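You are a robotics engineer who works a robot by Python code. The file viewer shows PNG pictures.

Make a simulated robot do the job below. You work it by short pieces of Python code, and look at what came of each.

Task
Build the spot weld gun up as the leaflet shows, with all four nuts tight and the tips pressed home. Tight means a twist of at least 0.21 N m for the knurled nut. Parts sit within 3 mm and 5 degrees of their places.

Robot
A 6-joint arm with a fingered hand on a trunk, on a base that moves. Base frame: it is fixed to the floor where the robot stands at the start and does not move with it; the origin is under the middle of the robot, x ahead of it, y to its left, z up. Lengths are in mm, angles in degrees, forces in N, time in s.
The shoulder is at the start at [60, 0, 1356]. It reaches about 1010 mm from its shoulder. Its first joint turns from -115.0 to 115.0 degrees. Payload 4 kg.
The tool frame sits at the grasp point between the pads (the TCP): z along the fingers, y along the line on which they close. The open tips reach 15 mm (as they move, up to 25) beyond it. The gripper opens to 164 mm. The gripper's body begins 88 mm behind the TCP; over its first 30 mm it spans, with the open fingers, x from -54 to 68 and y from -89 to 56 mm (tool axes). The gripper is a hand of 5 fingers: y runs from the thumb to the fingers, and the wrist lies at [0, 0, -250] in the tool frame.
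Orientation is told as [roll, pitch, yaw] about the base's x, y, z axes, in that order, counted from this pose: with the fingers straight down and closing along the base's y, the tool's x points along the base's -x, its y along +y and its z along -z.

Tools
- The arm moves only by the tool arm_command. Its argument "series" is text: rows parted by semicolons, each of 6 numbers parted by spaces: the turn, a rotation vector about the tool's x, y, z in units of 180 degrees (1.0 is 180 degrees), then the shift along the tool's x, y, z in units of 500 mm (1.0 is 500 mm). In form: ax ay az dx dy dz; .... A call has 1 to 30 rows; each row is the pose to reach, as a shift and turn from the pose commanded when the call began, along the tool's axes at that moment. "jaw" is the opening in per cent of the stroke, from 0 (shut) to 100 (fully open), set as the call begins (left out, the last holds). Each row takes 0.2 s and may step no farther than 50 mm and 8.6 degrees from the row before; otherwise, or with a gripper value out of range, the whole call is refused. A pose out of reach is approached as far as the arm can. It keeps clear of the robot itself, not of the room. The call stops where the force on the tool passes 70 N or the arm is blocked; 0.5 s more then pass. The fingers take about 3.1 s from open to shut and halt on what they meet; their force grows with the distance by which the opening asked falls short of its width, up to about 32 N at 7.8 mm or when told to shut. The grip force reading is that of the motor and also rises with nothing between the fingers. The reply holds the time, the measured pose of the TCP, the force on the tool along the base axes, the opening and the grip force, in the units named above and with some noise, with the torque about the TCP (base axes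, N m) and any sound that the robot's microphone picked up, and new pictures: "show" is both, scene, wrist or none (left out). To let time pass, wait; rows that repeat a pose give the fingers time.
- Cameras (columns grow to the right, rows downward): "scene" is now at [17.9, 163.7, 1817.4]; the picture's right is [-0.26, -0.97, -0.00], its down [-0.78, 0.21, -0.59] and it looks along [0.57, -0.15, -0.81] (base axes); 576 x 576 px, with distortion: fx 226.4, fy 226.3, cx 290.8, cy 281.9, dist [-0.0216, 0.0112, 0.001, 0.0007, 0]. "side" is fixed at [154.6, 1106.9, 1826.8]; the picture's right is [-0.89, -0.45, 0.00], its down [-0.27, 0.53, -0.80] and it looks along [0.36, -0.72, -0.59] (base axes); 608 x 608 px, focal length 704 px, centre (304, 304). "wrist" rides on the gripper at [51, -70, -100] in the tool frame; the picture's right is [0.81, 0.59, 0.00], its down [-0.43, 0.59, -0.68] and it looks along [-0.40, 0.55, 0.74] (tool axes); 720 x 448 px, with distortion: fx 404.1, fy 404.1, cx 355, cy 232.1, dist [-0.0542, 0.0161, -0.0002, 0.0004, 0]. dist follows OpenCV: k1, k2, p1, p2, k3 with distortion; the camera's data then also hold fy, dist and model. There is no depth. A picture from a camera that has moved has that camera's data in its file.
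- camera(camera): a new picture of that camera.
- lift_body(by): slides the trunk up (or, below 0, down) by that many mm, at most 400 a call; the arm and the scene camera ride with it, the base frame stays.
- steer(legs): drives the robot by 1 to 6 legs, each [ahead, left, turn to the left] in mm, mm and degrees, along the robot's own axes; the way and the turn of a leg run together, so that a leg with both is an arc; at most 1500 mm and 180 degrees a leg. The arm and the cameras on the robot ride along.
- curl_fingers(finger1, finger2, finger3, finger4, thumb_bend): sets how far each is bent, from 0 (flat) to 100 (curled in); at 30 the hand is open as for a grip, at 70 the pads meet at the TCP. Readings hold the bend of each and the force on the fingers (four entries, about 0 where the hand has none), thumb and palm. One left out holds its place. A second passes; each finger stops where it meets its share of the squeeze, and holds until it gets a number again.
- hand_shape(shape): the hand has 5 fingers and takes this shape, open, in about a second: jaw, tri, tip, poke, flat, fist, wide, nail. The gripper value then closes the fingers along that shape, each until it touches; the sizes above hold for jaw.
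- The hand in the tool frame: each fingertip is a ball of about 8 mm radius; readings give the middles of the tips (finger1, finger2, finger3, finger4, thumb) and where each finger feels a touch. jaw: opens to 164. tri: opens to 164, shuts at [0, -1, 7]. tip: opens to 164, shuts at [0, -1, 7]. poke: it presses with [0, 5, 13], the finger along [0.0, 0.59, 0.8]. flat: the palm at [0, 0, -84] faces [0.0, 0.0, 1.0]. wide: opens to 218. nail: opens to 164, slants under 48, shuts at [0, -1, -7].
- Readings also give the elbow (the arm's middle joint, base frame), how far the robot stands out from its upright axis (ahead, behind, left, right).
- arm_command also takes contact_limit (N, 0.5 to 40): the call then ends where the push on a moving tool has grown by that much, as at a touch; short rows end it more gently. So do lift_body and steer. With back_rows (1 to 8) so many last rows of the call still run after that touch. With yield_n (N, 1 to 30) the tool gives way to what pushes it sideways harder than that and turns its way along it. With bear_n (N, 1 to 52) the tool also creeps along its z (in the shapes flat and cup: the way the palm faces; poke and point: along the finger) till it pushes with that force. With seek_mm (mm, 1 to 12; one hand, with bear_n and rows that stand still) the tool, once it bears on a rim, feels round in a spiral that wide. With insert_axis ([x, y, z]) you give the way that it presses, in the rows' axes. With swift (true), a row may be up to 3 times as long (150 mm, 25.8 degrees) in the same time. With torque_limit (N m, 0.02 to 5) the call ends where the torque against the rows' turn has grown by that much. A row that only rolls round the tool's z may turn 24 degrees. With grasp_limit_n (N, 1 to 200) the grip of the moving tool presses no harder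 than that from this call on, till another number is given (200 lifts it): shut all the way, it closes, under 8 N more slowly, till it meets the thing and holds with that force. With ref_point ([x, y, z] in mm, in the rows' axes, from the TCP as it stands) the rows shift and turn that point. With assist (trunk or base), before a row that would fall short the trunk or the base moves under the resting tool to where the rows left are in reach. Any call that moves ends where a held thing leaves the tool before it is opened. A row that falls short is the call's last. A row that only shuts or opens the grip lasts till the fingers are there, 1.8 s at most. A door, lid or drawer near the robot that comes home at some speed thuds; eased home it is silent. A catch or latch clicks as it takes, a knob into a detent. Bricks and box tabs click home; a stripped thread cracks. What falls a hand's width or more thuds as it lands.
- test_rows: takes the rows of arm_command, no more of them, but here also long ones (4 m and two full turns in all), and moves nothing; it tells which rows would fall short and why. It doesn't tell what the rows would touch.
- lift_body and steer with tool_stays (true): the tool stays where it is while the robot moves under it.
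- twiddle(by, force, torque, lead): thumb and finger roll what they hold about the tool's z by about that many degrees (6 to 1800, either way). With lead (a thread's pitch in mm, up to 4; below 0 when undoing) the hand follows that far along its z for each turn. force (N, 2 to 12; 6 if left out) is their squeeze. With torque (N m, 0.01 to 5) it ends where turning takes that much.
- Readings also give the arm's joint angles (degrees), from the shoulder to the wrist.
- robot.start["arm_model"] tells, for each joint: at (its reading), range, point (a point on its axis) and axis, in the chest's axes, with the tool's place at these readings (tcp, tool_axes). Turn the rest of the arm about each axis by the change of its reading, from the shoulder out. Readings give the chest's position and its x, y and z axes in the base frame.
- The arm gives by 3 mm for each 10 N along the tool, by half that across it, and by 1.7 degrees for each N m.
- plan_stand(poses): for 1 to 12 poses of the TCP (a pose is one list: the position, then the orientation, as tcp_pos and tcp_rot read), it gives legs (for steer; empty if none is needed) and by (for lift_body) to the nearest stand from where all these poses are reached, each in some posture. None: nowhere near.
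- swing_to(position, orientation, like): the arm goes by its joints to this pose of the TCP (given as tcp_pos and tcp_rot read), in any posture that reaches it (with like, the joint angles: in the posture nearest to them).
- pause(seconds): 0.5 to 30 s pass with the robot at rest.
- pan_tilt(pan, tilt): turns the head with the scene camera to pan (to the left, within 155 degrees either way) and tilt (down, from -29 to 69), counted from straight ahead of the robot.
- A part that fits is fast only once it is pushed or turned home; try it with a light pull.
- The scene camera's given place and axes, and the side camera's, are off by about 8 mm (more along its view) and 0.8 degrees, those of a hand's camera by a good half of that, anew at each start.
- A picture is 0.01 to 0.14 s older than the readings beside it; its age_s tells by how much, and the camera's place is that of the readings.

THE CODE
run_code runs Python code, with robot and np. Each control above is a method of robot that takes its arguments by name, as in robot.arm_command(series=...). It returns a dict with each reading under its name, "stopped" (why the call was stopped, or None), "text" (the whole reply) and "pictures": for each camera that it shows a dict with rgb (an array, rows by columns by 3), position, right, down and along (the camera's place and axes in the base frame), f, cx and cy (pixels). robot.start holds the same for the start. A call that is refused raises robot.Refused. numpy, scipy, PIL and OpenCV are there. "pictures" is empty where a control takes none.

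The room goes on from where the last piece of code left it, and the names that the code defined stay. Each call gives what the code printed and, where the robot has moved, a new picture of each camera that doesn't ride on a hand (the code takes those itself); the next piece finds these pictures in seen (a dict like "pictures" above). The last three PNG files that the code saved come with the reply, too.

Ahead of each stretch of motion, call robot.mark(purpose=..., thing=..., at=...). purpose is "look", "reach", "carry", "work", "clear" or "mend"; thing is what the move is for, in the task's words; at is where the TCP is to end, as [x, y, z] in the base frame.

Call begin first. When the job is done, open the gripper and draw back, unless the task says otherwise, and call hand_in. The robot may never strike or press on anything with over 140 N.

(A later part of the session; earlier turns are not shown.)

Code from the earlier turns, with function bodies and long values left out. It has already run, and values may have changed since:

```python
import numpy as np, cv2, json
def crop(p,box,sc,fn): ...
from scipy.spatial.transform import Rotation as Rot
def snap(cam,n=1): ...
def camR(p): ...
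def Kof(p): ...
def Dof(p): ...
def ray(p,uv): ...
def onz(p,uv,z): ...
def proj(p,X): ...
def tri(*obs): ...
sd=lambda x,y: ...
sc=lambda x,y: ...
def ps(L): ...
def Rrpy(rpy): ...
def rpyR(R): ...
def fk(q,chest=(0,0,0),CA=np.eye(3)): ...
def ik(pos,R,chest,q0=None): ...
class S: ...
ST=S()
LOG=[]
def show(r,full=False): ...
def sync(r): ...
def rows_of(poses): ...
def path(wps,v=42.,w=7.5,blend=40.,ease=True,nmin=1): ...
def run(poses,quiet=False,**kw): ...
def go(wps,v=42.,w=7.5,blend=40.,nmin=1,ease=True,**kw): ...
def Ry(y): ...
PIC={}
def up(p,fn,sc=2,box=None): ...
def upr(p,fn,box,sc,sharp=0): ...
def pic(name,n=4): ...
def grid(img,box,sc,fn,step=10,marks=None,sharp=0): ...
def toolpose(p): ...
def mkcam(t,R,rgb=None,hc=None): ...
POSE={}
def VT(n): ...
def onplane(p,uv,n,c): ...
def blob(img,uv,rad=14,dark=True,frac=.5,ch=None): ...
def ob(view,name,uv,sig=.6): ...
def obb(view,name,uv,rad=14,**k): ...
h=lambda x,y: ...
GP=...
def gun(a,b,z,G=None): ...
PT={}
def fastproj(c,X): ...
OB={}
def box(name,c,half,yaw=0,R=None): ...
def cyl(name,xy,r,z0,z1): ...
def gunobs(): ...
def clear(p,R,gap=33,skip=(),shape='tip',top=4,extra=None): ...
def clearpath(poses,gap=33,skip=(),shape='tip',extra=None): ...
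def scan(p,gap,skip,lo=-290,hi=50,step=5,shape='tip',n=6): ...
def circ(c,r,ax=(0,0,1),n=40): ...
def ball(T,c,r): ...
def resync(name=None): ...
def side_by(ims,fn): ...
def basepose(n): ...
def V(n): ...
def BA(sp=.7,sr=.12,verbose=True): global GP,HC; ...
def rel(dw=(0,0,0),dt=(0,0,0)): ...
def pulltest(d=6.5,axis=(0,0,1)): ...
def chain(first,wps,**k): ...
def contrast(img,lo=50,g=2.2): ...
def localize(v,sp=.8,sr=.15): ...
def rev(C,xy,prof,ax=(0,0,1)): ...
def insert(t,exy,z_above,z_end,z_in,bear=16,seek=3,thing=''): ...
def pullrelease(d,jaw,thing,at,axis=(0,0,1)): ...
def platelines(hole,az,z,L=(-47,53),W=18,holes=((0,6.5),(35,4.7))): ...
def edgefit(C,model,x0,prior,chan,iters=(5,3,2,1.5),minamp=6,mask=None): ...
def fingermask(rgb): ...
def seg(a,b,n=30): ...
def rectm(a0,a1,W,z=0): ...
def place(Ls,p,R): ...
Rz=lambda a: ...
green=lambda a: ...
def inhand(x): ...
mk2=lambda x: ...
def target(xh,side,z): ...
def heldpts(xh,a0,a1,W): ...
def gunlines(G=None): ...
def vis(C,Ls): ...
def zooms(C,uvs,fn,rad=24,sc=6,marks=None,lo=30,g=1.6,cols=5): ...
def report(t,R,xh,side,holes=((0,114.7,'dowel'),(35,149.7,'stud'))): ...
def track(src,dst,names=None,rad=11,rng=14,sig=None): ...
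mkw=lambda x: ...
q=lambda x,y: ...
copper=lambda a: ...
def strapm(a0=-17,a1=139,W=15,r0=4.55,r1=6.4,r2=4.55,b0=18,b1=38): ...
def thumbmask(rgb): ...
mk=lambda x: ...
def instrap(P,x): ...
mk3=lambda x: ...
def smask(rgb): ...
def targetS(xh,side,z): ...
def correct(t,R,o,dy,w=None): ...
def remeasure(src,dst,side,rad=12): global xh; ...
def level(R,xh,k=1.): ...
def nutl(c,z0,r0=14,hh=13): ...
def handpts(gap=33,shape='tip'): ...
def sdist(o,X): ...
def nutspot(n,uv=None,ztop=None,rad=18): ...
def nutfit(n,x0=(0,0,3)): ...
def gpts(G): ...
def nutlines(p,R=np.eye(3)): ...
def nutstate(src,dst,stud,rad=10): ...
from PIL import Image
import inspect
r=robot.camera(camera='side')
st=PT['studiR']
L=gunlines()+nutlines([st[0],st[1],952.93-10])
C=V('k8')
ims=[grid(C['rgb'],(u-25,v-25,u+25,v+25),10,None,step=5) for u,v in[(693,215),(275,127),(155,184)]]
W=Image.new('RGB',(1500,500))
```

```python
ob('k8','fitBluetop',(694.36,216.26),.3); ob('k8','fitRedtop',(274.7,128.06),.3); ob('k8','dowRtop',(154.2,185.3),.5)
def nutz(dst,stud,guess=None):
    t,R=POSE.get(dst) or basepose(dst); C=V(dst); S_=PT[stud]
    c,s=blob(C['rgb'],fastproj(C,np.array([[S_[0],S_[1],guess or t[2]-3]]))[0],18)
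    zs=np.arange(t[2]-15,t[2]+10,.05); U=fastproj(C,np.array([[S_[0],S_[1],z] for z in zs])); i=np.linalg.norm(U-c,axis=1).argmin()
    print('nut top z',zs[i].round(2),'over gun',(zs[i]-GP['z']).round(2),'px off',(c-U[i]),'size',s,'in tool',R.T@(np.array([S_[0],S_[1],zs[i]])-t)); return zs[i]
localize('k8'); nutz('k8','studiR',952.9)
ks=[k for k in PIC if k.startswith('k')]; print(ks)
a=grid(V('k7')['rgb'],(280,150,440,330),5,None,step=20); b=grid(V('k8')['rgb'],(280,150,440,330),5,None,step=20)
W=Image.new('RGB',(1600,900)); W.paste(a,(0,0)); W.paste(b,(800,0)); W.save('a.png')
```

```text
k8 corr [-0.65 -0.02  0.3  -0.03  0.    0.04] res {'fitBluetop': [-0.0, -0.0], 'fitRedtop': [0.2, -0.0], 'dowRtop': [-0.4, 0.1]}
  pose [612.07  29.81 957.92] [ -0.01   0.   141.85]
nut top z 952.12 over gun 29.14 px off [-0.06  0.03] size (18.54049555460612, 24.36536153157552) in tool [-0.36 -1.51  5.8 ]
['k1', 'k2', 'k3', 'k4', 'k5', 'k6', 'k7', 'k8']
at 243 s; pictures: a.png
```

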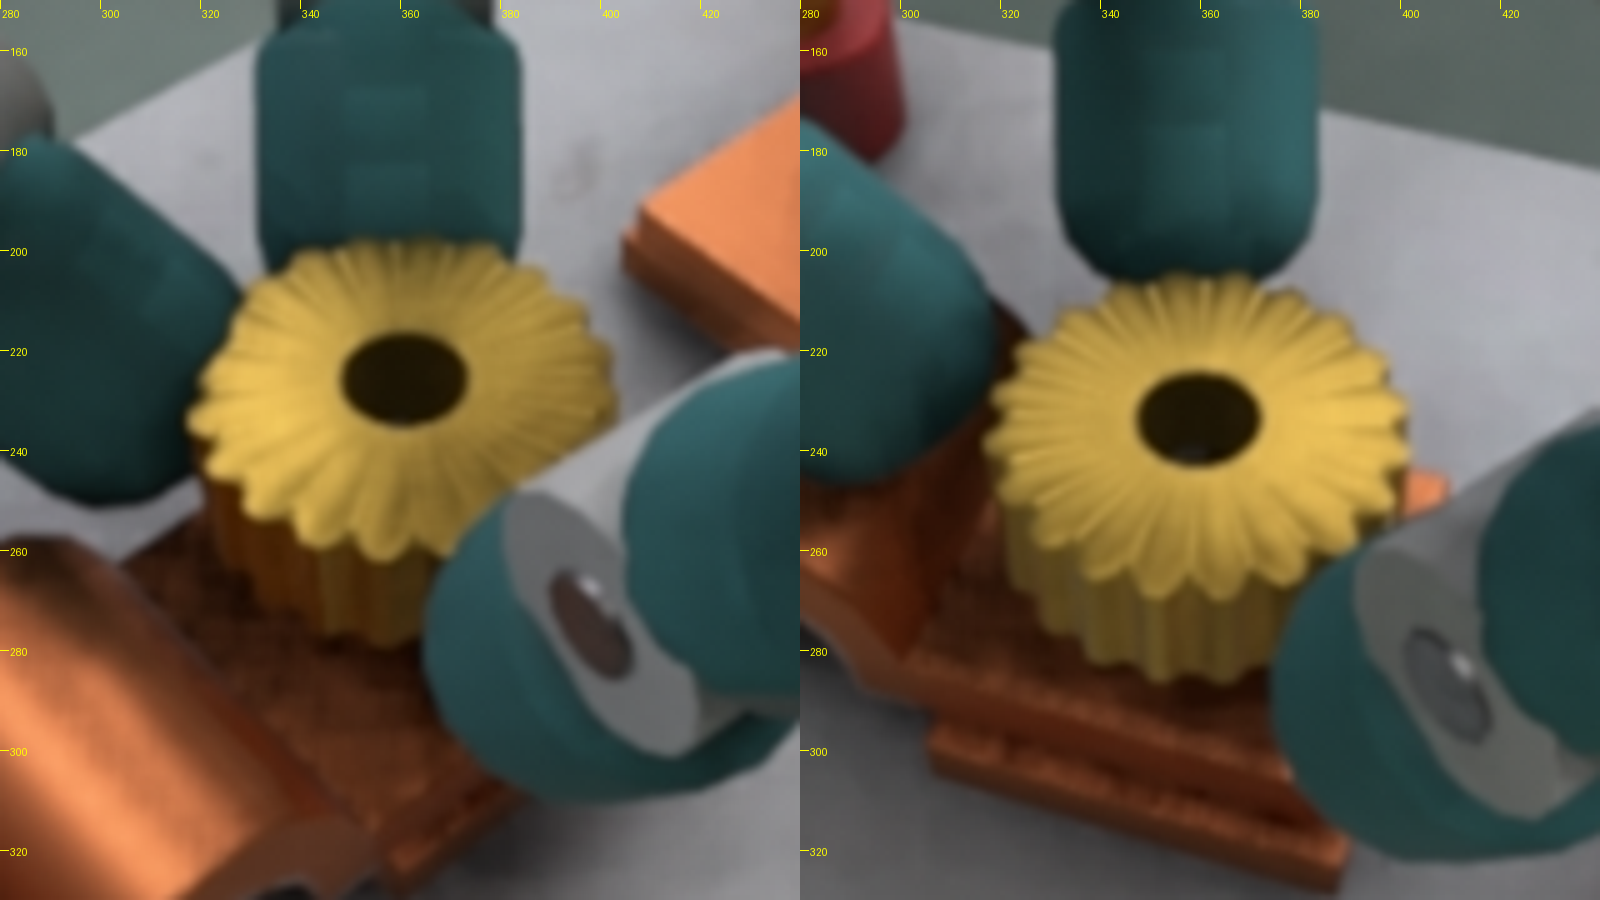

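```python
rows=[]
for r in LOG:
    try: rows.append((r['t'],r.get('shape'),r['finger_gap'],r['gripper_force'],r['bend'],np.array(r['fingertips'])))
    except Exception as e: pass
for t,s,g,f,b,ft in rows[::1]:
    print(round(t,1),s,round(g,1),round(f,1),[int(x) for x in b],[(round(float(np.hypot(*p[:2]))),round(float(p[2]),1)) for p in ft])
print(list(robot.start.keys()))
```

```text
), (94, 4.9), (10, 6.6)]
48.6 tip 7.9 25.1 [23, 69, 68, 27, 68] [(99, 3.1), (10, 5.8), (12, 5.5), (94, 4.9), (10, 6.6)]
49.2 tip 7.9 24.9 [23, 69, 68, 27, 68] [(99, 3.1), (10, 5.8), (12, 5.5), (94, 4.9), (10, 6.6)]
53.5 tip 8.6 25.4 [23, 69, 69, 27, 68] [(99, 3.1), (10, 5.7), (12, 5.5), (94, 4.9), (10, 6.6)]
54.3 tip 8.0 24.7 [23, 69, 69, 27, 68] [(99, 3.1), (10, 5.5), (12, 5.5), (94, 4.9), (10, 6.6)]
56.9 tip 31.4 0.0 [2, 63, 62, 1, 62] [(116, -7.6), (23, 6.7), (24, 6.9), (117, -10.5), (25, 6.1)]
61.1 tip 31.5 0.1 [0, 63, 62, 0, 62] [(118, -11.3), (23, 6.7), (24, 6.9), (118, -11.4), (25, 6.1)]
63.4 tip 31.5 0.0 [0, 63, 62, 0, 62] [(118, -11.3), (23, 6.7), (24, 6.9), (118, -11.4), (25, 6.1)]
64.7 tip 12.9 17.4 [9, 67, 67, 10, 66] [(115, -8.2), (13, 5.7), (14, 5.9), (114, -8.1), (14, 6.5)]
68.8 tip 15.1 25.7 [27, 68, 68, 27, 66] [(94, 5.0), (13, 5.7), (13, 6.6), (94, 4.9), (14, 4.6)]
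70.6 tip 15.2 25.3 [27, 68, 68, 27, 66] [(94, 5.0), (13, 5.7), (13, 6.6), (94, 4.9), (14, 4.6)]
74.7 tip 15.8 25.5 [27, 68, 68, 27, 66] [(94, 5.0), (13, 5.7), (13, 6.6), (94, 4.9), (14, 4.6)]
75.3 tip 15.3 24.6 [27, 68, 68, 27, 66] [(94, 5.0), (13, 5.7), (13, 6.6), (94, 4.9), (14, 4.6)]
77.7 tip 32.1 0.1 [7, 62, 62, 8, 62] [(117, -8.9), (24, 6.7), (23, 5.9), (116, -7.9), (25, 7.4)]
80.9 tip 31.8 0.0 [0, 62, 62, 0, 62] [(118, -11.0), (24, 6.7), (23, 5.9), (120, -11.0), (25, 7.4)]
83.4 tip 31.8 0.1 [0, 62, 62, 0, 62] [(118, -11.0), (24, 6.7), (23, 5.9), (120, -11.0), (25, 7.4)]
84.9 tip 13.1 24.9 [13, 68, 67, 13, 67] [(110, -4.0), (12, 7.0), (14, 6.6), (110, -4.1), (14, 5.8)]
89.4 tip 13.5 24.6 [27, 68, 67, 21, 66] [(94, 5.4), (13, 6.6), (16, 7.8), (101, 2.0), (13, 5.5)]
91.2 tip 13.6 24.8 [27, 68, 67, 21, 66] [(94, 5.4), (13, 6.2), (15, 5.9), (101, 2.0), (13, 5.5)]
93.2 tip 13.8 24.8 [27, 68, 67, 21, 66] [(94, 5.4), (13, 6.2), (15, 5.9), (101, 2.0), (13, 5.6)]
94.0 tip 13.6 24.7 [27, 68, 67, 21, 66] [(94, 5.4), (13, 6.2), (15, 5.9), (101, 2.0), (13, 5.6)]
96.0 tip 30.8 0.1 [4, 62, 62, 7, 63] [(115, -8.3), (24, 7.3), (24, 6.4), (116, -7.8), (24, 6.2)]
97.2 tip 30.6 0.0 [0, 62, 62, 0, 63] [(118, -9.5), (24, 7.3), (24, 6.4), (117, -9.1), (23, 7.4)]
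101.7 nail 48.5 0.1 [0, 63, 63, 0, 51] [(119, -10.9), (31, -8.2), (32, -8.0), (119, -11.2), (32, -7.0)]
104.0 nail 48.5 0.0 [0, 63, 63, 0, 51] [(119, -11.6), (31, -8.2), (32, -8.0), (119, -11.2), (32, -7.0)]
105.9 nail 48.5 0.0 [0, 63, 63, 0, 51] [(119, -11.6), (31, -8.2), (32, -8.0), (119, -11.2), (32, -7.0)]
108.9 nail 37.3 5.2 [13, 66, 66, 13, 55] [(110, -2.5), (27, -6.6), (27, -7.4), (110, -4.3), (28, -7.2)]
110.1 nail 37.0 5.2 [15, 65, 65, 15, 55] [(106, -0.7), (27, -7.4), (27, -7.4), (108, -2.6), (28, -7.2)]
114.5 nail 37.0 5.3 [15, 65, 65, 15, 55] [(106, -0.7), (27, -7.4), (27, -7.4), (108, -2.6), (28, -7.2)]
115.3 nail 37.0 4.6 [15, 65, 65, 15, 55] [(106, -0.7), (27, -7.4), (27, -7.4), (108, -2.6), (28, -7.2)]
117.2 nail 37.0 4.5 [15, 65, 65, 15, 55] [(106, -0.7), (27, -7.4), (27, -7.4), (108, -2.6), (28, -7.2)]
118.7 nail 37.0 4.9 [15, 65, 65, 15, 55] [(106, -0.7), (27, -7.4), (27, -7.4), (108, -2.6), (28, -7.2)]
121.6 nail 37.5 4.6 [15, 65, 65, 15, 55] [(106, -0.7), (27, -5.5), (29, -7.2), (108, -2.6), (27, -8.2)]
123.2 nail 38.0 5.1 [15, 65, 65, 15, 55] [(108, -1.4), (27, -7.4), (29, -7.2), (108, -2.6), (26, -6.7)]
124.7 nail 49.0 0.1 [16, 62, 62, 15, 52] [(105, -0.2), (32, -7.5), (32, -7.5), (108, -2.6), (32, -7.1)]
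128.3 nail 48.4 0.1 [0, 63, 63, 0, 51] [(118, -11.2), (32, -7.5), (32, -7.5), (117, -10.8), (32, -7.1)]
130.2 nail 48.4 0.1 [0, 63, 63, 0, 51] [(118, -11.2), (32, -7.5), (32, -7.5), (117, -10.8), (32, -7.1)]
131.6 nail 48.4 0.0 [0, 63, 63, 0, 52] [(118, -11.2), (31, -8.4), (31, -7.8), (117, -10.8), (33, -8.5)]
133.1 nail 39.5 5.3 [11, 65, 65, 12, 55] [(112, -5.6), (28, -8.1), (29, -7.4), (112, -5.5), (27, -8.1)]
134.3 nail 39.2 4.9 [21, 65, 66, 20, 55] [(100, 1.6), (28, -8.1), (29, -7.4), (102, 1.1), (27, -6.8)]
139.7 nail 38.2 4.9 [23, 65, 65, 24, 55] [(99, 2.5), (27, -7.7), (28, -7.5), (98, 3.5), (27, -6.8)]
141.7 nail 38.5 4.7 [23, 65, 65, 24, 55] [(99, 2.5), (27, -7.7), (28, -7.5), (98, 3.5), (27, -6.8)]
144.4 nail 38.6 5.6 [23, 65, 65, 24, 55] [(99, 2.5), (27, -7.7), (28, -7.5), (98, 3.5), (27, -6.8)]
146.1 nail 38.6 4.8 [23, 65, 65, 22, 55] [(99, 2.5), (27, -7.7), (28, -7.5), (100, 1.4), (27, -6.8)]
147.5 nail 47.9 0.0 [23, 63, 63, 22, 52] [(99, 2.5), (32, -6.8), (31, -6.6), (100, 1.4), (31, -6.4)]
149.2 nail 48.0 0.0 [0, 63, 63, 0, 52] [(119, -11.3), (32, -6.8), (31, -6.6), (119, -11.6), (31, -6.4)]
153.2 tip 44.8 0.0 [0, 61, 61, 4, 59] [(118, -9.5), (27, 6.1), (28, 5.3), (115, -8.7), (30, 5.8)]
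155.0 tip 43.6 0.0 [0, 59, 59, 0, 59] [(118, -10.2), (29, 6.4), (30, 6.9), (116, -9.4), (30, 7.1)]
155.6 tip 43.6 0.1 [0, 59, 59, 0, 59] [(118, -10.2), (29, 6.4), (30, 6.9), (116, -9.4), (30, 7.1)]
157.1 tip 29.9 19.8 [14, 65, 64, 16, 62] [(110, -3.2), (21, 4.8), (21, 5.6), (107, -1.2), (22, 6.2)]
158.4 tip 29.2 19.5 [27, 65, 65, 20, 63] [(93, 5.4), (20, 4.6), (21, 5.1), (101, 2.5), (23, 5.5)]
165.0 tip 29.2 20.6 [27, 64, 64, 20, 62] [(93, 5.4), (20, 6.5), (20, 6.0), (101, 2.5), (25, 6.7)]
166.7 tip 29.2 19.9 [27, 64, 64, 20, 62] [(93, 5.4), (20, 6.5), (20, 5.7), (101, 2.5), (25, 6.7)]
167.6 tip 29.2 20.6 [27, 64, 64, 20, 62] [(93, 5.4), (20, 6.5), (20, 5.7), (101, 2.5), (25, 6.7)]
169.7 tip 28.6 19.8 [27, 64, 64, 20, 62] [(93, 5.4), (21, 6.1), (20, 5.7), (101, 2.5), (24, 6.2)]
170.9 tip 29.1 19.9 [27, 64, 64, 20, 62] [(93, 5.4), (21, 5.8), (20, 5.7), (101, 2.5), (24, 6.2)]
173.2 tip 29.2 20.2 [27, 64, 64, 19, 62] [(93, 5.4), (21, 5.7), (20, 5.7), (101, 2.5), (24, 6.2)]
174.4 tip 29.3 20.5 [27, 64, 64, 19, 62] [(93, 5.4), (21, 5.7), (20, 5.7), (102, 1.6), (24, 6.7)]
175.9 tip 44.0 0.1 [8, 60, 60, 10, 59] [(116, -7.3), (30, 6.0), (29, 6.1), (112, -4.7), (28, 5.9)]
179.8 tip 44.1 0.0 [0, 60, 60, 0, 59] [(119, -11.1), (30, 6.0), (29, 6.1), (118, -11.6), (28, 5.9)]
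181.3 tip 44.1 0.0 [0, 60, 60, 0, 59] [(119, -11.1), (30, 6.0), (29, 6.1), (118, -11.6), (28, 5.9)]
182.4 tip 30.5 19.5 [0, 62, 62, 0, 63] [(117, -9.8), (25, 6.0), (24, 6.0), (118, -9.5), (21, 6.9)]
183.7 tip 30.8 20.3 [27, 64, 64, 24, 63] [(95, 6.0), (22, 4.8), (22, 5.1), (97, 4.7), (22, 6.2)]
187.4 tip 30.9 20.5 [27, 64, 64, 27, 63] [(94, 5.1), (23, 5.6), (21, 6.0), (93, 5.6), (23, 5.7)]
190.2 tip 30.9 19.9 [27, 63, 64, 27, 63] [(94, 5.1), (23, 4.4), (21, 6.1), (93, 5.6), (23, 6.1)]
192.5 tip 30.9 20.1 [27, 63, 64, 27, 63] [(94, 5.1), (22, 5.3), (21, 6.1), (93, 5.6), (23, 6.1)]
195.6 tip 30.9 19.5 [27, 64, 64, 27, 63] [(94, 5.1), (22, 5.3), (21, 6.1), (93, 5.6), (23, 6.8)]
197.3 tip 30.5 20.1 [27, 63, 63, 27, 63] [(94, 5.1), (22, 6.6), (21, 5.7), (93, 5.6), (23, 6.2)]
198.8 tip 42.1 0.0 [11, 60, 60, 11, 60] [(113, -6.2), (29, 7.2), (28, 6.8), (112, -6.4), (29, 6.2)]
201.9 tip 41.7 0.1 [0, 60, 60, 0, 60] [(118, -10.0), (29, 6.7), (28, 6.8), (118, -10.9), (29, 6.2)]
203.7 tip 41.7 0.1 [0, 60, 60, 0, 60] [(118, -10.0), (29, 6.7), (28, 6.8), (118, -10.9), (29, 6.2)]
205.2 tip 22.1 8.5 [11, 65, 65, 11, 64] [(113, -5.2), (18, 6.0), (19, 7.0), (113, -6.1), (21, 7.8)]
206.6 tip 34.1 0.1 [8, 62, 61, 0, 61] [(114, -6.5), (25, 7.0), (25, 6.5), (118, -11.1), (27, 7.6)]
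207.4 tip 33.4 0.0 [0, 61, 61, 0, 62] [(117, -10.0), (25, 7.0), (25, 6.5), (119, -11.5), (25, 6.9)]
208.7 tip 20.8 8.3 [13, 65, 64, 11, 64] [(109, -3.1), (18, 6.4), (20, 7.7), (113, -6.3), (19, 6.1)]
211.6 tip 19.9 8.2 [21, 66, 64, 27, 65] [(99, 3.2), (17, 5.9), (19, 8.0), (93, 4.6), (19, 6.1)]
214.4 tip 19.9 10.2 [21, 65, 64, 27, 65] [(99, 3.2), (17, 7.1), (20, 8.3), (93, 4.6), (19, 6.1)]
215.9 tip 20.7 11.3 [21, 66, 64, 27, 65] [(99, 3.2), (17, 6.3), (18, 6.6), (93, 4.6), (19, 6.1)]
['stopped', 'text', 't', 'tcp_pos', 'tcp_rot', 'ft_force', 'torque', 'finger_gap', 'gripper_force', 'shape', 'bend', 'finger forces', 'fingertips', 'joint angles', 'elbow', 'trunk travel left (down, up)', 'robot x, y, heading', 'stands out', 'chest position', 'chest axes', 'head pan, tilt', 'pictures', 'arm_model']
at 243 s; pictures: none, as the robot has not moved
```

```python
C=V('k8')
print({k:v for k,v in OB.items()}.keys())
grid(C['rgb'],(440,260,720,420),5,'a.png',step=10,sharp=1)
grid(C['rgb'],(220,210,420,340),7,'b.png',step=10,sharp=1)
```

```text
dict_keys(['gun', 'gunplate', 'aircyl', 'studL', 'studiL', 'padL', 'studR', 'studiR', 'padR', 'table', 'holder', 'armR', 'armRfoot', 'armB', 'armBfoot', 'shS', 'shL', 'leaflet', 'dowR', 'dowL', 'shS2', 'shL2', 'fitRg', 'fitRg2', 'fitBg', 'fitBg2', 'plateR', 'nutD', 'nutC', 'tip1', 'tip2', 'bush1', 'bush2', 'plateL', 'rail1', 'rail2', 'nutB', 'strapL', 'bumpL', 'strapR', 'bumpR'])
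at 243 s; pictures: a.png, b.png
```

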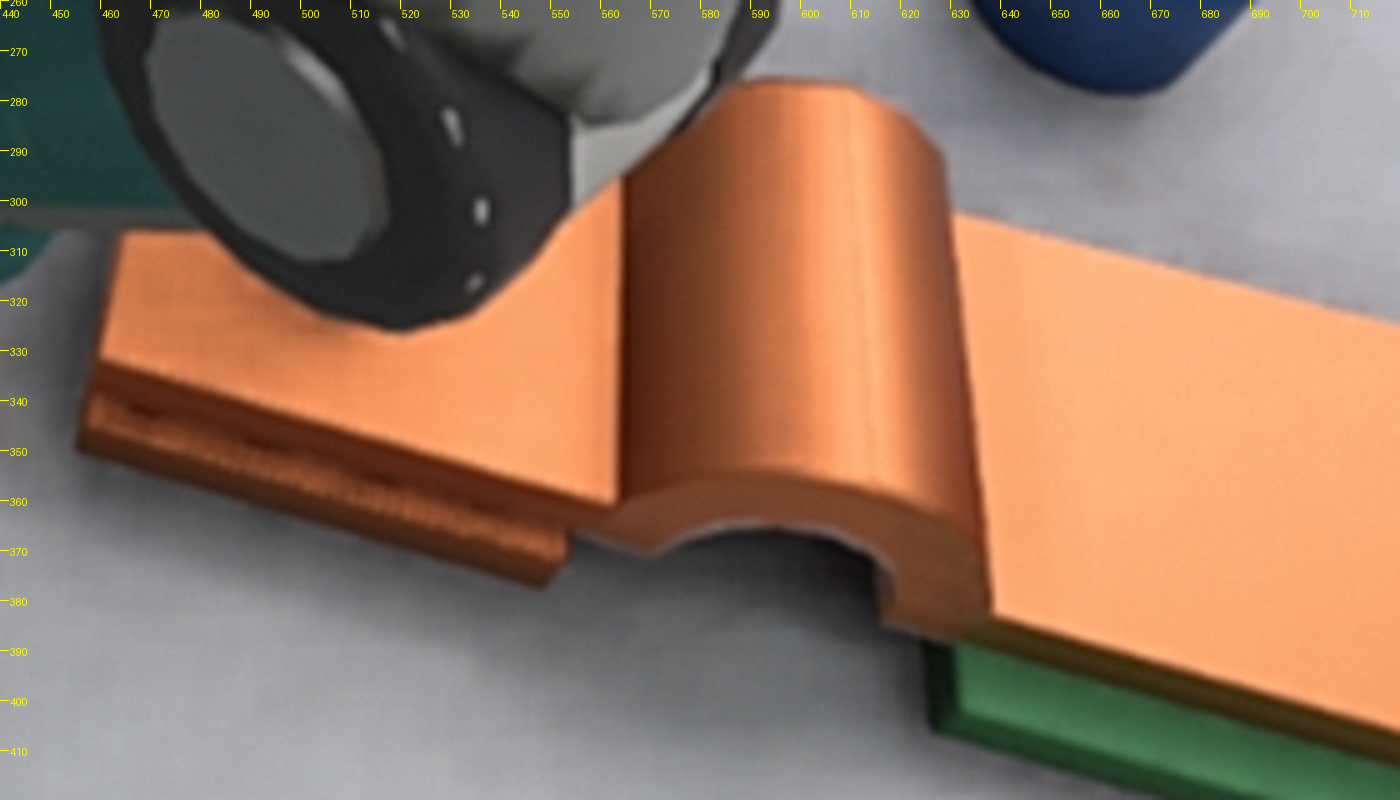

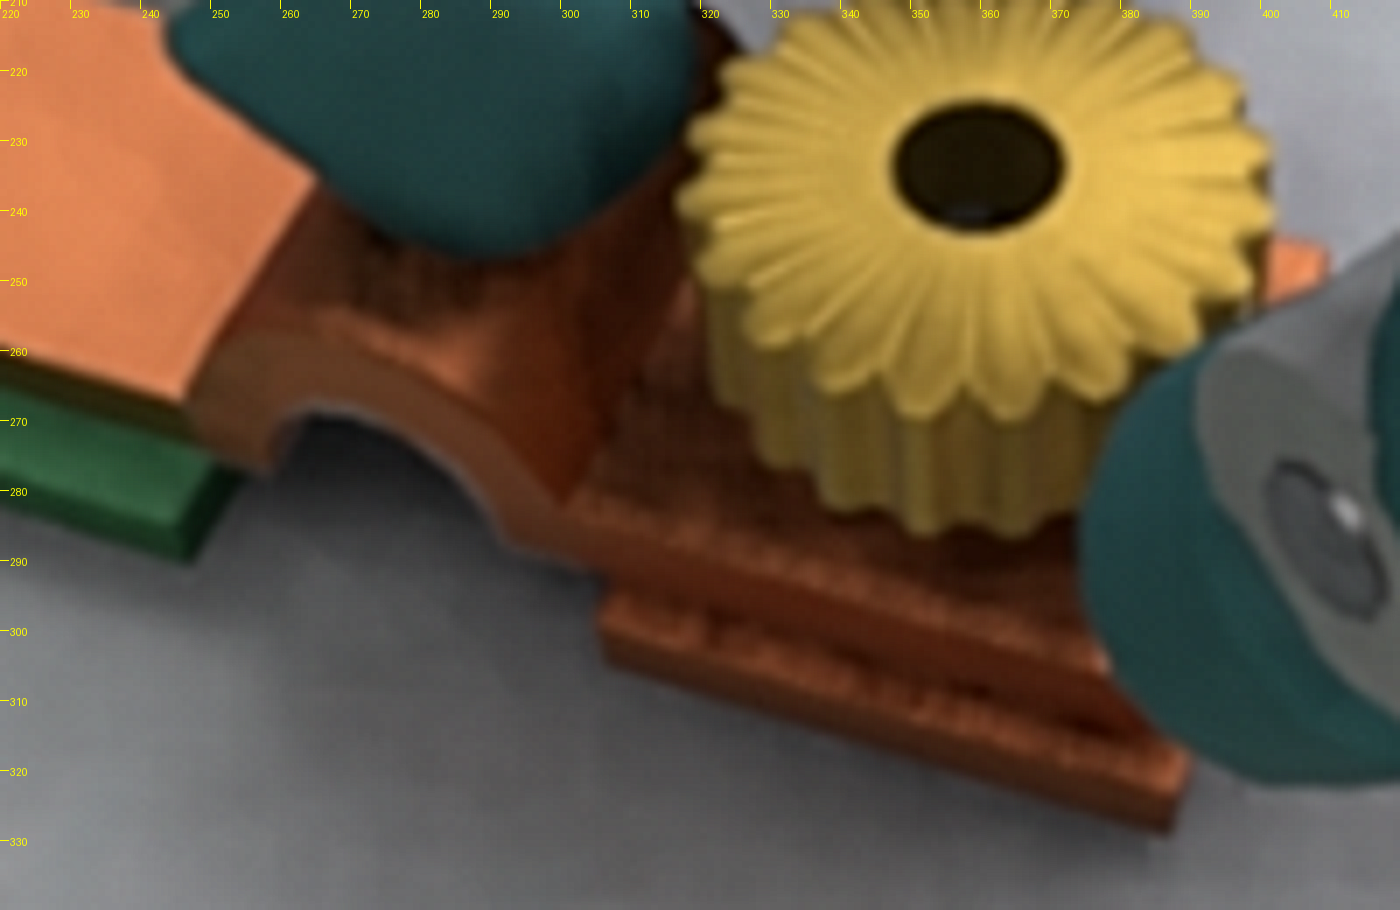

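```python
G0=np.array(gun(0,0,0)); GA=np.array(gun(1,0,0))-G0; GB=np.array(gun(0,1,0))-G0
def ing(X): X=np.array(X)-G0; return np.array([X@GA,X@GB,X[2]])
def onb(C,uv,b):
    o,d=ray(C,uv); return o+d*(b-(o-G0)@GB)/(d@GB)
for uv in [(460,332),(563,360.5),(572,357),(580,355),(592,353.5),(605,355),(617,358),(628,364),(635,371),(638,383),(720,407),(570,371),(593,365),(617,385)]:
    print(uv,ing(onb(C,uv,15)).round(1))
for uv in [(246,267.5),(250,261),(257,258),(266,257),(276,261),(286,267),(294,275),(300,282),(378,305),(258,278),(268,269),(292,288)]:
    print(uv,ing(onb(C,uv,15)).round(1))
for uv in [(587,275),(609,277),(621,283),(628.5,291),(630,302)]:
    print('front',uv,ing(onb(C,uv,-15)).round(1))
S_=PT['studiR']
for uv in [(316.5,239),(318,228.5),(402,240),(401,230),(351,269.5),(364,269.5),(357.5,265.5),(338,266)]:
    X=onz(C,uv,952.12); print('rim',uv,np.hypot(*(X-S_)[:2]).round(1))
for z in (942,941,940,939,938): print(z,[np.hypot(*(onz(C,uv,z)-S_)[:2]).round(1) for uv in[(352,286.5),(364,286.5)]])
```

```text
(460, 332) [11.9 15.  10.9]
(563, 360.5) [44.4 15.  11.6]
(572, 357) [45.8 15.  15.3]
(580, 355) [47.3 15.  17.7]
(592, 353.5) [49.7 15.  20.4]
(605, 355) [52.9 15.  21.5]
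(617, 358) [56.1 15.  21.7]
(628, 364) [59.9 15.  20.1]
(635, 371) [63.1 15.  17.4]
(638, 383) [66.9 15.  11. ]
(720, 407) [90.  15.  10.7]
(570, 371) [48.5 15.   6.3]
(593, 365) [52.5 15.  14. ]
(617, 385) [63. 15.  6.]
(246, 267.5) [-67.7  15.   11.7]
(250, 261) [-64.7  15.   17. ]
(257, 258) [-61.1  15.   20.4]
(266, 257) [-57.   15.   22.7]
(276, 261) [-53.3  15.   22. ]
(286, 267) [-49.8  15.   20.1]
(294, 275) [-47.3  15.   16.4]
(300, 282) [-45.5  15.   12.9]
(378, 305) [-16.4  15.   12.9]
(258, 278) [-63.8  15.    6.7]
(268, 269) [-57.8  15.   15.2]
(292, 288) [-49.6  15.    6.9]
front (587, 275) [ 49.4 -15.   19.4]
front (609, 277) [ 55.9 -15.   21.1]
front (621, 283) [ 60.5 -15.   19.6]
front (628.5, 291) [ 64.3 -15.   16.4]
front (630, 302) [ 67.3 -15.   10.8]
rim (316.5, 239) 14.7
rim (318, 228.5) 14.6
rim (402, 240) 14.4
rim (401, 230) 14.2
rim (351, 269.5) 14.9
rim (364, 269.5) 14.7
rim (357.5, 265.5) 13.1
rim (338, 266) 14.9
942 [np.float64(14.7), np.float64(14.5)]
941 [np.float64(14.0), np.float64(13.9)]
940 [np.float64(13.4), np.float64(13.2)]
939 [np.float64(12.8), np.float64(12.6)]
938 [np.float64(12.2), np.float64(11.9)]
at 243 s; pictures: none, as the robot has not moved
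```

```python
def rollrows(deg,step=24,pre=None,post=None):
    n=int(np.ceil(abs(deg)/step+1)); wt=np.ones(n); 
    if n>=3: wt[0]=wt[-1]=.5
    a=np.cumsum(wt)/wt.sum()*deg
    d0=np.zeros(3) if pre is None else ST.R.T@np.array(pre,float); d1=d0+(0 if post is None else ST.R.T@np.array(post,float))
    R_=([] if pre is None else [(0,d0)])+[(x,d0) for x in a]+([] if post is None else [(deg,d1)])
    return ';'.join('0 0 %.6f %.6f %.6f %.6f'%(x/180,*(d/500)) for x,d in R_),ST.p+ST.R@d1,ST.R@Rot.from_rotvec([0,0,np.radians(deg)]).as_matrix()
def brief(r):
    print('t',r['t'],'| stop',r['stopped'],'| pos',r['tcp_pos'],'rot',r['tcp_rot'],'j6',r['joint angles'][-1],'| F',r.get('mean force',r['ft_force']),'T',r['torque'],'| gap',r['finger_gap'],'bend',r['bend'],'ff',r['finger forces'],'|',r.get('heard',''))
def roll(deg,step=24,pre=None,post=None,**kw):
    s,p,R=rollrows(deg,step,pre,post); r=robot.arm_command(series=s,**kw); LOG.append(r)
    if r['stopped'] is None and 'bear_n' not in kw: ST.p,ST.R,ST.r=p,R,r
    else: sync(r)
    brief(r); return r
def curl(a,idle=None,th=None):
    kw=dict(finger2=a,finger3=a,thumb_bend=a if th is None else th)
    if idle is not None: kw.update(finger1=idle,finger4=idle)
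    r=robot.curl_fingers(**kw); LOG.append(r); ST.r=r; brief(r); return r
ST.p=POSE['k8'][0].copy()
S_=PT['studiR']; up=np.array([S_[0],S_[1],960.2])-ST.p
s,p,R=rollrows(-302,24,up,(0,0,-2.0))
print(robot.test_rows(series=s)['text'])
```

```text
every row is in reach
fingertips at the last pose, as now bent (base frame): [[632.0, -60.0, 953.0], [593.0, 21.0, 951.0], [596.0, 47.0, 951.0], [652.0, 118.0, 953.0], [637.0, 29.0, 951.0]]
at 243 s; pictures: scene, side
```

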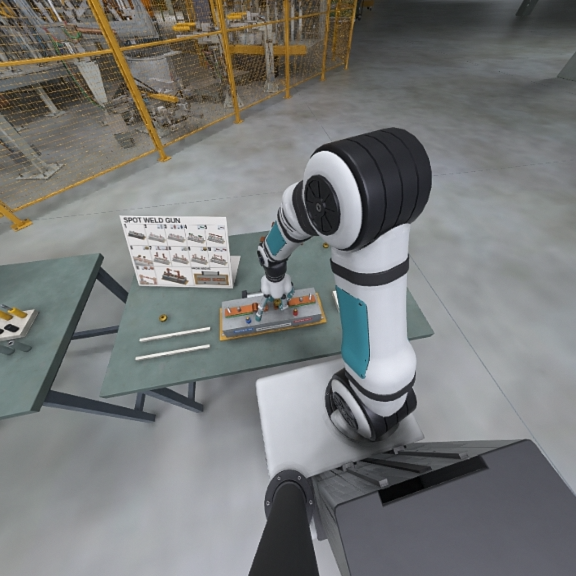

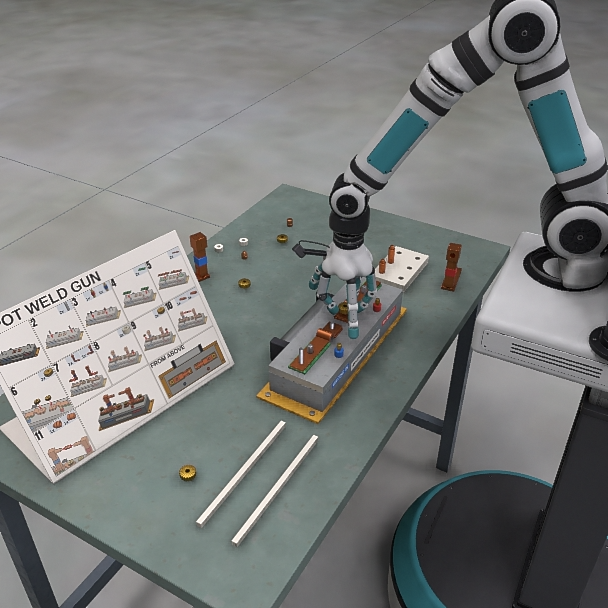

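```python
robot.mark(purpose='work',thing='knurled nut',at=[S_[0],S_[1],958.2])
r=curl(61,idle=18); print(r['fingertips'])
```

```text
t 244.4 | stop None | pos [611.0, 30.1, 958.8] rot [0.0, 0.0, 141.8] j6 143.5 | F [-0.13, 0.7, 1.39] T [-0.03, 0.01, 0.03] | gap 85.6 bend [18.0, 62.0, 61.0, 18.0, 61.0] ff [0.0, 1.7, 0.0, 0.1, 0.0, 0.0] | 
[[99.9, -32.2, -2.2], [13.3, 20.1, 7.2], [-14.6, 21.0, 7.3], [-100.2, -31.8, -1.6], [-0.7, -26.3, 7.4]]
at 244 s; pictures: scene, side
```

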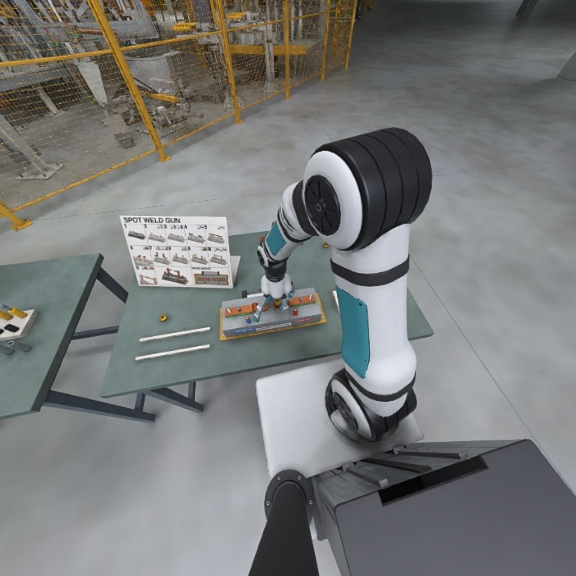

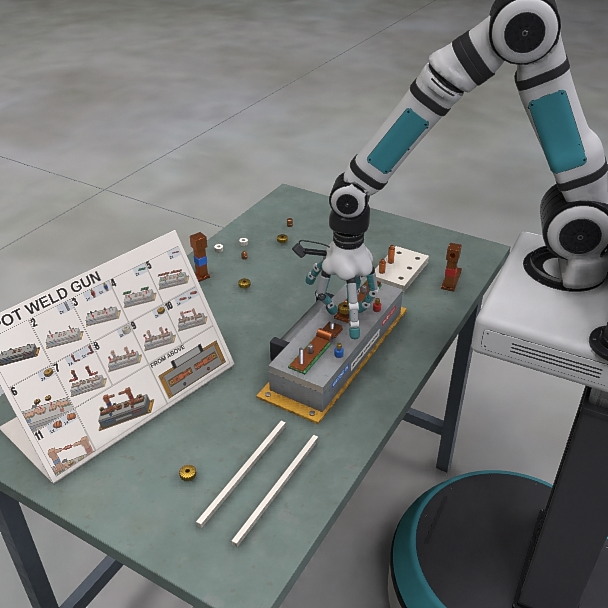

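```python
up=np.array([S_[0],S_[1],961.3])-ST.p
r=roll(-302,24,up,(0,0,-2.6),torque_limit=.3,grasp_limit_n=8); print(r['text'])
pic('k9'); 
try: t,R,z=nutstate('k7','k9','studiR')
except Exception as e: print('err',e)
grid(V('k9')['rgb'],(0,0,720,448),2,'a.png',step=40,marks=vis(V('k9'),gunlines()))
```

```text
t 248.1 | stop None | pos [614.2, 30.8, 959.1] rot [0.2, -0.4, 83.9] j6 -159.3 | F [0.4, -0.1, -0.1] T [0.03, 0.0, -0.03] | gap 85.7 bend [18.0, 61.0, 61.0, 18.0, 61.0] ff [0.1, 0.0, 0.0, 0.0, 0.0, 0.0] | 
t: 248.1
tcp_pos: [614.2, 30.8, 959.1]
tcp_rot: [0.2, -0.4, 83.9]
ft_force: [0.4, -0.1, -0.1]
torque: [0.03, 0.0, -0.03]
finger_gap: 85.7
gripper_force: 0.0
shape: fingers
bend: [18.0, 61.0, 61.0, 18.0, 61.0]
finger forces: [0.1, 0.0, 0.0, 0.0, 0.0, 0.0]
fingertips: [[99.7, -31.7, -1.2], [14.7, 21.0, 6.4], [-14.6, 21.0, 7.3], [-100.2, -31.8, -1.6], [-0.7, -26.3, 7.4]]
joint angles: [-15.1, 18.6, 0.0, 128.3, 0.8, 33.1, -159.3]
elbow: [367.9, -38.6, 1525.1]
joints allow a turn about the tool's z of: [330.0, -10.0]
trunk travel left (down, up): [-733.0, 257.0]
robot x, y, heading: [161.4, -77.5, 0.0]
stands out: [540.0, 343.0, 318.0, 319.0]
chest position: [165.7, -75.9, 1204.2]
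chest axes: [[1.0, 0.0001, -0.0011], [-0.0001, 1.0, -0.0012], [0.0011, 0.0012, 1.0]]
head pan, tilt: [-14.9, 53.9]
k9 corr [-0.4  -0.26 -0.77 -0.21  0.08 -0.14] res {'fitBluetop': [-0.2, -0.1], 'topBL': [0.2, 0.8], 'plBL': [-0.4, -0.2], 'gpRa': [-0.0, -0.3]}
  pose [613.43  30.79 959.  ] [ 0.24 -0.18 83.76]
nut top z 951.4 over gun 28.42 px off [ 0.38 -0.02] in tool [-0.32  0.72  7.6 ]
at 248 s; pictures: scene, side, a.png
```

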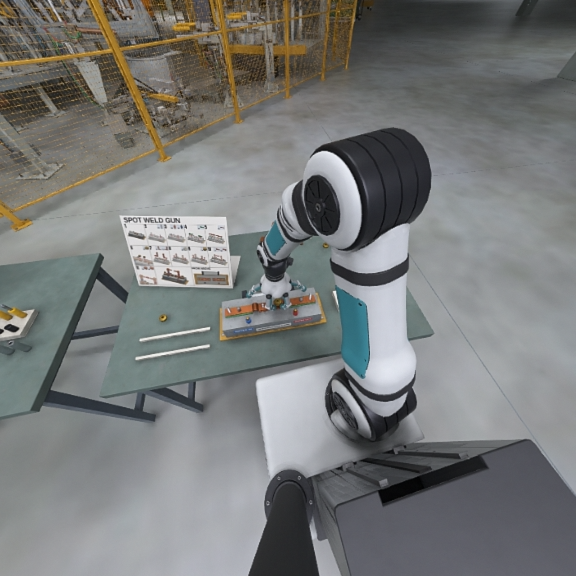

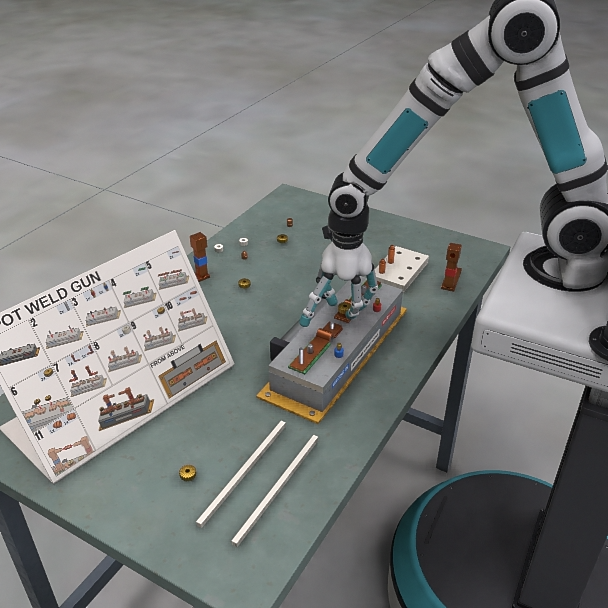

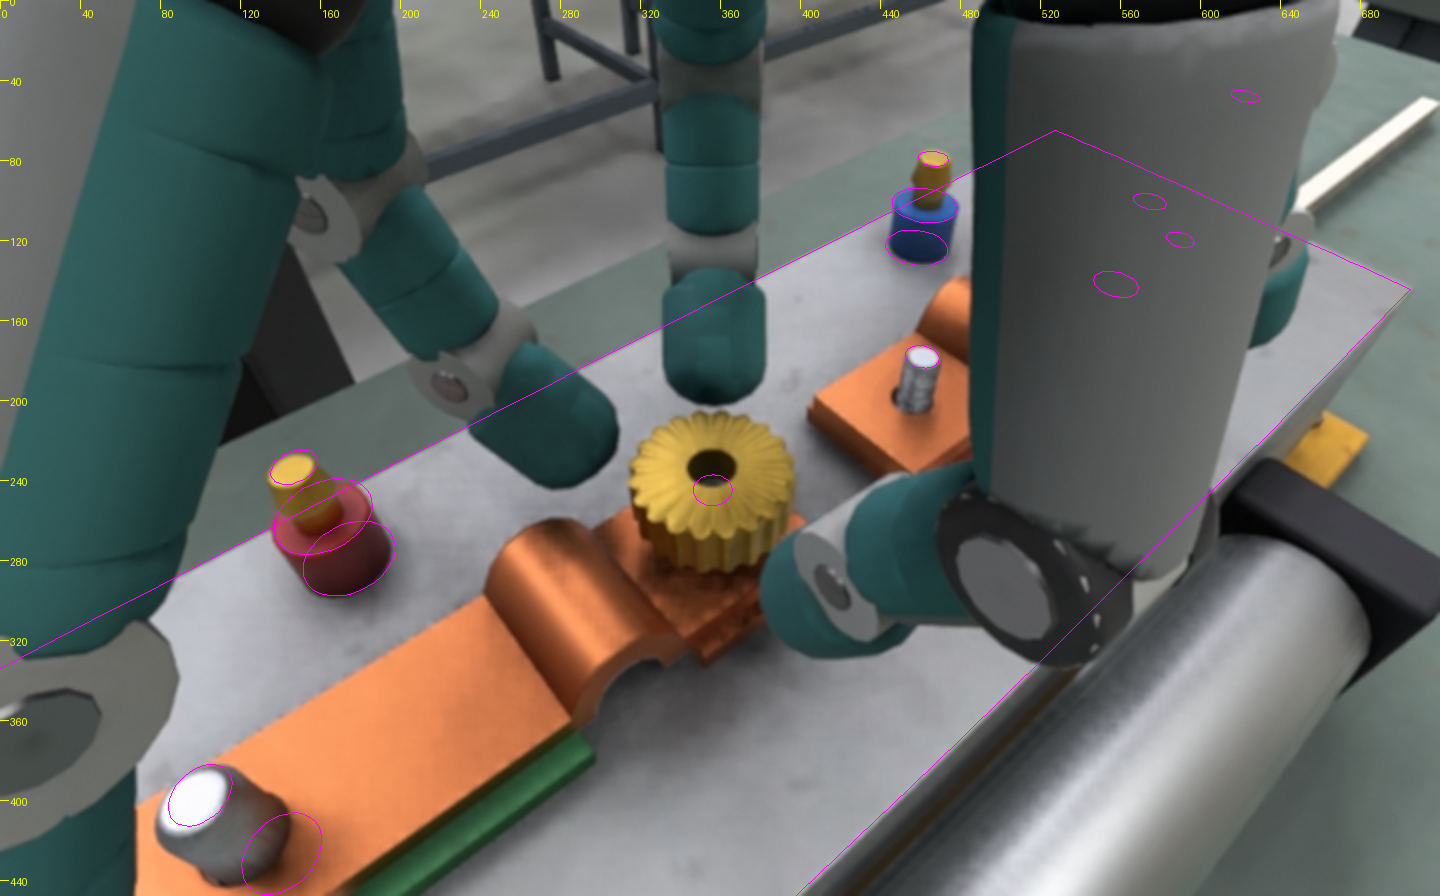

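```python
ST.p=POSE['k9'][0].copy()
r=curl(67); print(r['fingertips'], r.get('touch'))
r=roll(325,20,torque_limit=.12); print(r['text'])
```

```text
t 249.3 | stop None | pos [614.5, 30.9, 958.8] rot [0.1, -0.3, 83.6] j6 -159.1 | F [0.39, -0.05, 0.3] T [0.03, -0.01, -0.03] | gap 86.9 bend [18.0, 64.0, 63.0, 18.0, 67.0] ff [0.1, 1.0, 0.9, 0.1, 2.9, 0.1] | 
[[99.7, -31.7, -1.2], [12.3, 17.6, 6.8], [-12.9, 18.3, 7.3], [-100.2, -31.8, -1.6], [0.1, -17.8, 7.9]] [None, [8.8, 10.9, 7.3], [-8.2, 12.5, 6.6], None, [-0.8, -12.4, 8.2]]
t 253.4 | stop None | pos [615.3, 32.7, 958.0] rot [-0.2, 0.1, 118.9] j6 166.6 | F [3.2, 2.7, 1.3] T [-0.02, -0.02, 0.0] | gap 86.9 bend [18.0, 62.0, 62.0, 18.0, 67.0] ff [0.0, 5.6, 1.5, 0.1, 6.9, 0.1] | 
t: 253.4
tcp_pos: [615.3, 32.7, 958.0]
tcp_rot: [-0.2, 0.1, 118.9]
ft_force: [3.2, 2.7, 1.3]
torque: [-0.02, -0.02, 0.0]
finger_gap: 86.9
gripper_force: 7.5
shape: fingers
bend: [18.0, 62.0, 62.0, 18.0, 67.0]
finger forces: [0.0, 5.6, 1.5, 0.1, 6.9, 0.1]
fingertips: [[99.7, -31.7, -1.2], [13.0, 16.8, 10.0], [-13.2, 16.5, 9.2], [-100.2, -31.8, -1.6], [0.1, -16.1, 8.6]]
touch: [-, [14.3, 15.8, 11.8], [-7.7, 12.0, 8.2], -, [0.1, -10.8, 7.8]]
joint angles: [-15.5, 18.6, 0.0, 128.3, 0.1, 32.8, 166.6]
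elbow: [369.4, -37.8, 1527.5]
joints allow a turn about the tool's z of: [0.0, -340.0]
trunk travel left (down, up): [-733.0, 257.0]
robot x, y, heading: [161.5, -77.6, 0.0]
stands out: [567.0, 343.0, 318.0, 319.0]
chest position: [166.2, -75.6, 1204.2]
chest axes: [[1.0, 0.0, -0.0014], [0.0, 1.0, -0.0016], [0.0014, 0.0016, 1.0]]
head pan, tilt: [-14.9, 53.9]
at 253 s; pictures: scene, side
```

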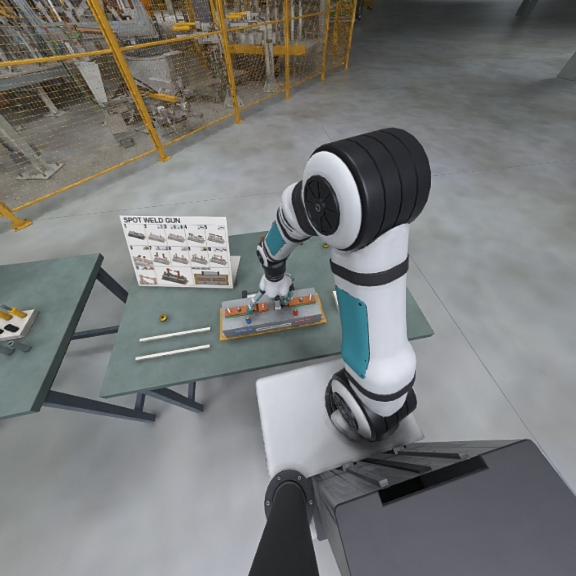

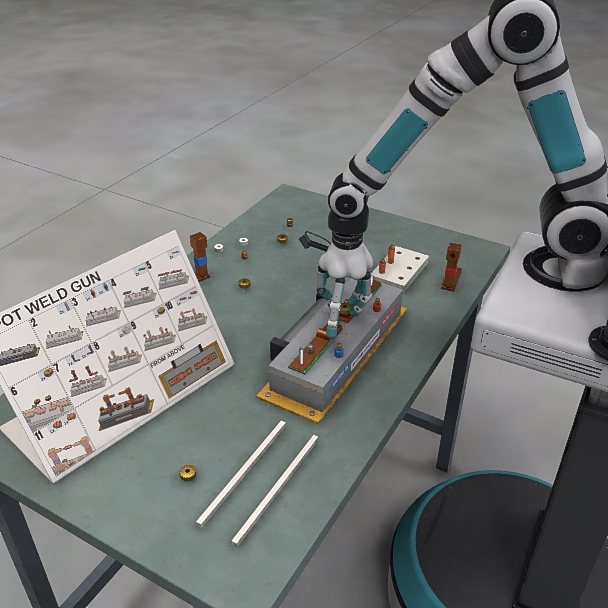

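```python
r=curl(61)
up=np.array([S_[0],S_[1],961.3])-ST.p
r=roll(-325,24,up,(0,0,-3.2),torque_limit=.3)
pic('k10'); t,R,z=nutstate('k9','k10','studiR')
grid(V('k10')['rgb'],(240,130,480,350),4,'a.png',step=20)
```

```text
t 254.6 | stop None | pos [612.8, 30.9, 957.9] rot [-0.1, 0.0, 118.9] j6 166.6 | F [1.3, 1.23, 1.4] T [-0.02, -0.01, 0.02] | gap 85.7 bend [18.0, 63.0, 61.0, 18.0, 62.0] ff [0.1, 1.9, 0.1, 0.0, 0.1, 0.0] | 
t 258.4 | stop None | pos [612.6, 32.5, 957.9] rot [0.2, 0.1, 83.9] j6 -158.2 | F [0.0, 0.1, 0.7] T [-0.01, -0.02, -0.03] | gap 85.7 bend [18.0, 61.0, 61.0, 18.0, 61.0] ff [0.0, 0.0, 0.1, 0.0, 0.0, 0.0] | 
k10 corr [-0.3   0.19  0.49  0.02  0.06 -0.  ] res {'fitBluetop': [-0.1, -0.2], 'topBL': [0.2, 0.4], 'plBL': [-0.3, -0.5], 'gpRa': [0.0, -0.1]}
  pose [612.05  32.26 958.13] [ 0.24  0.09 83.88]
nut top z 950.48 over gun 27.5 px off [ 0.38 -0.03] in tool [ 0.95 -0.81  7.65]
at 258 s; pictures: scene, side, a.png
```

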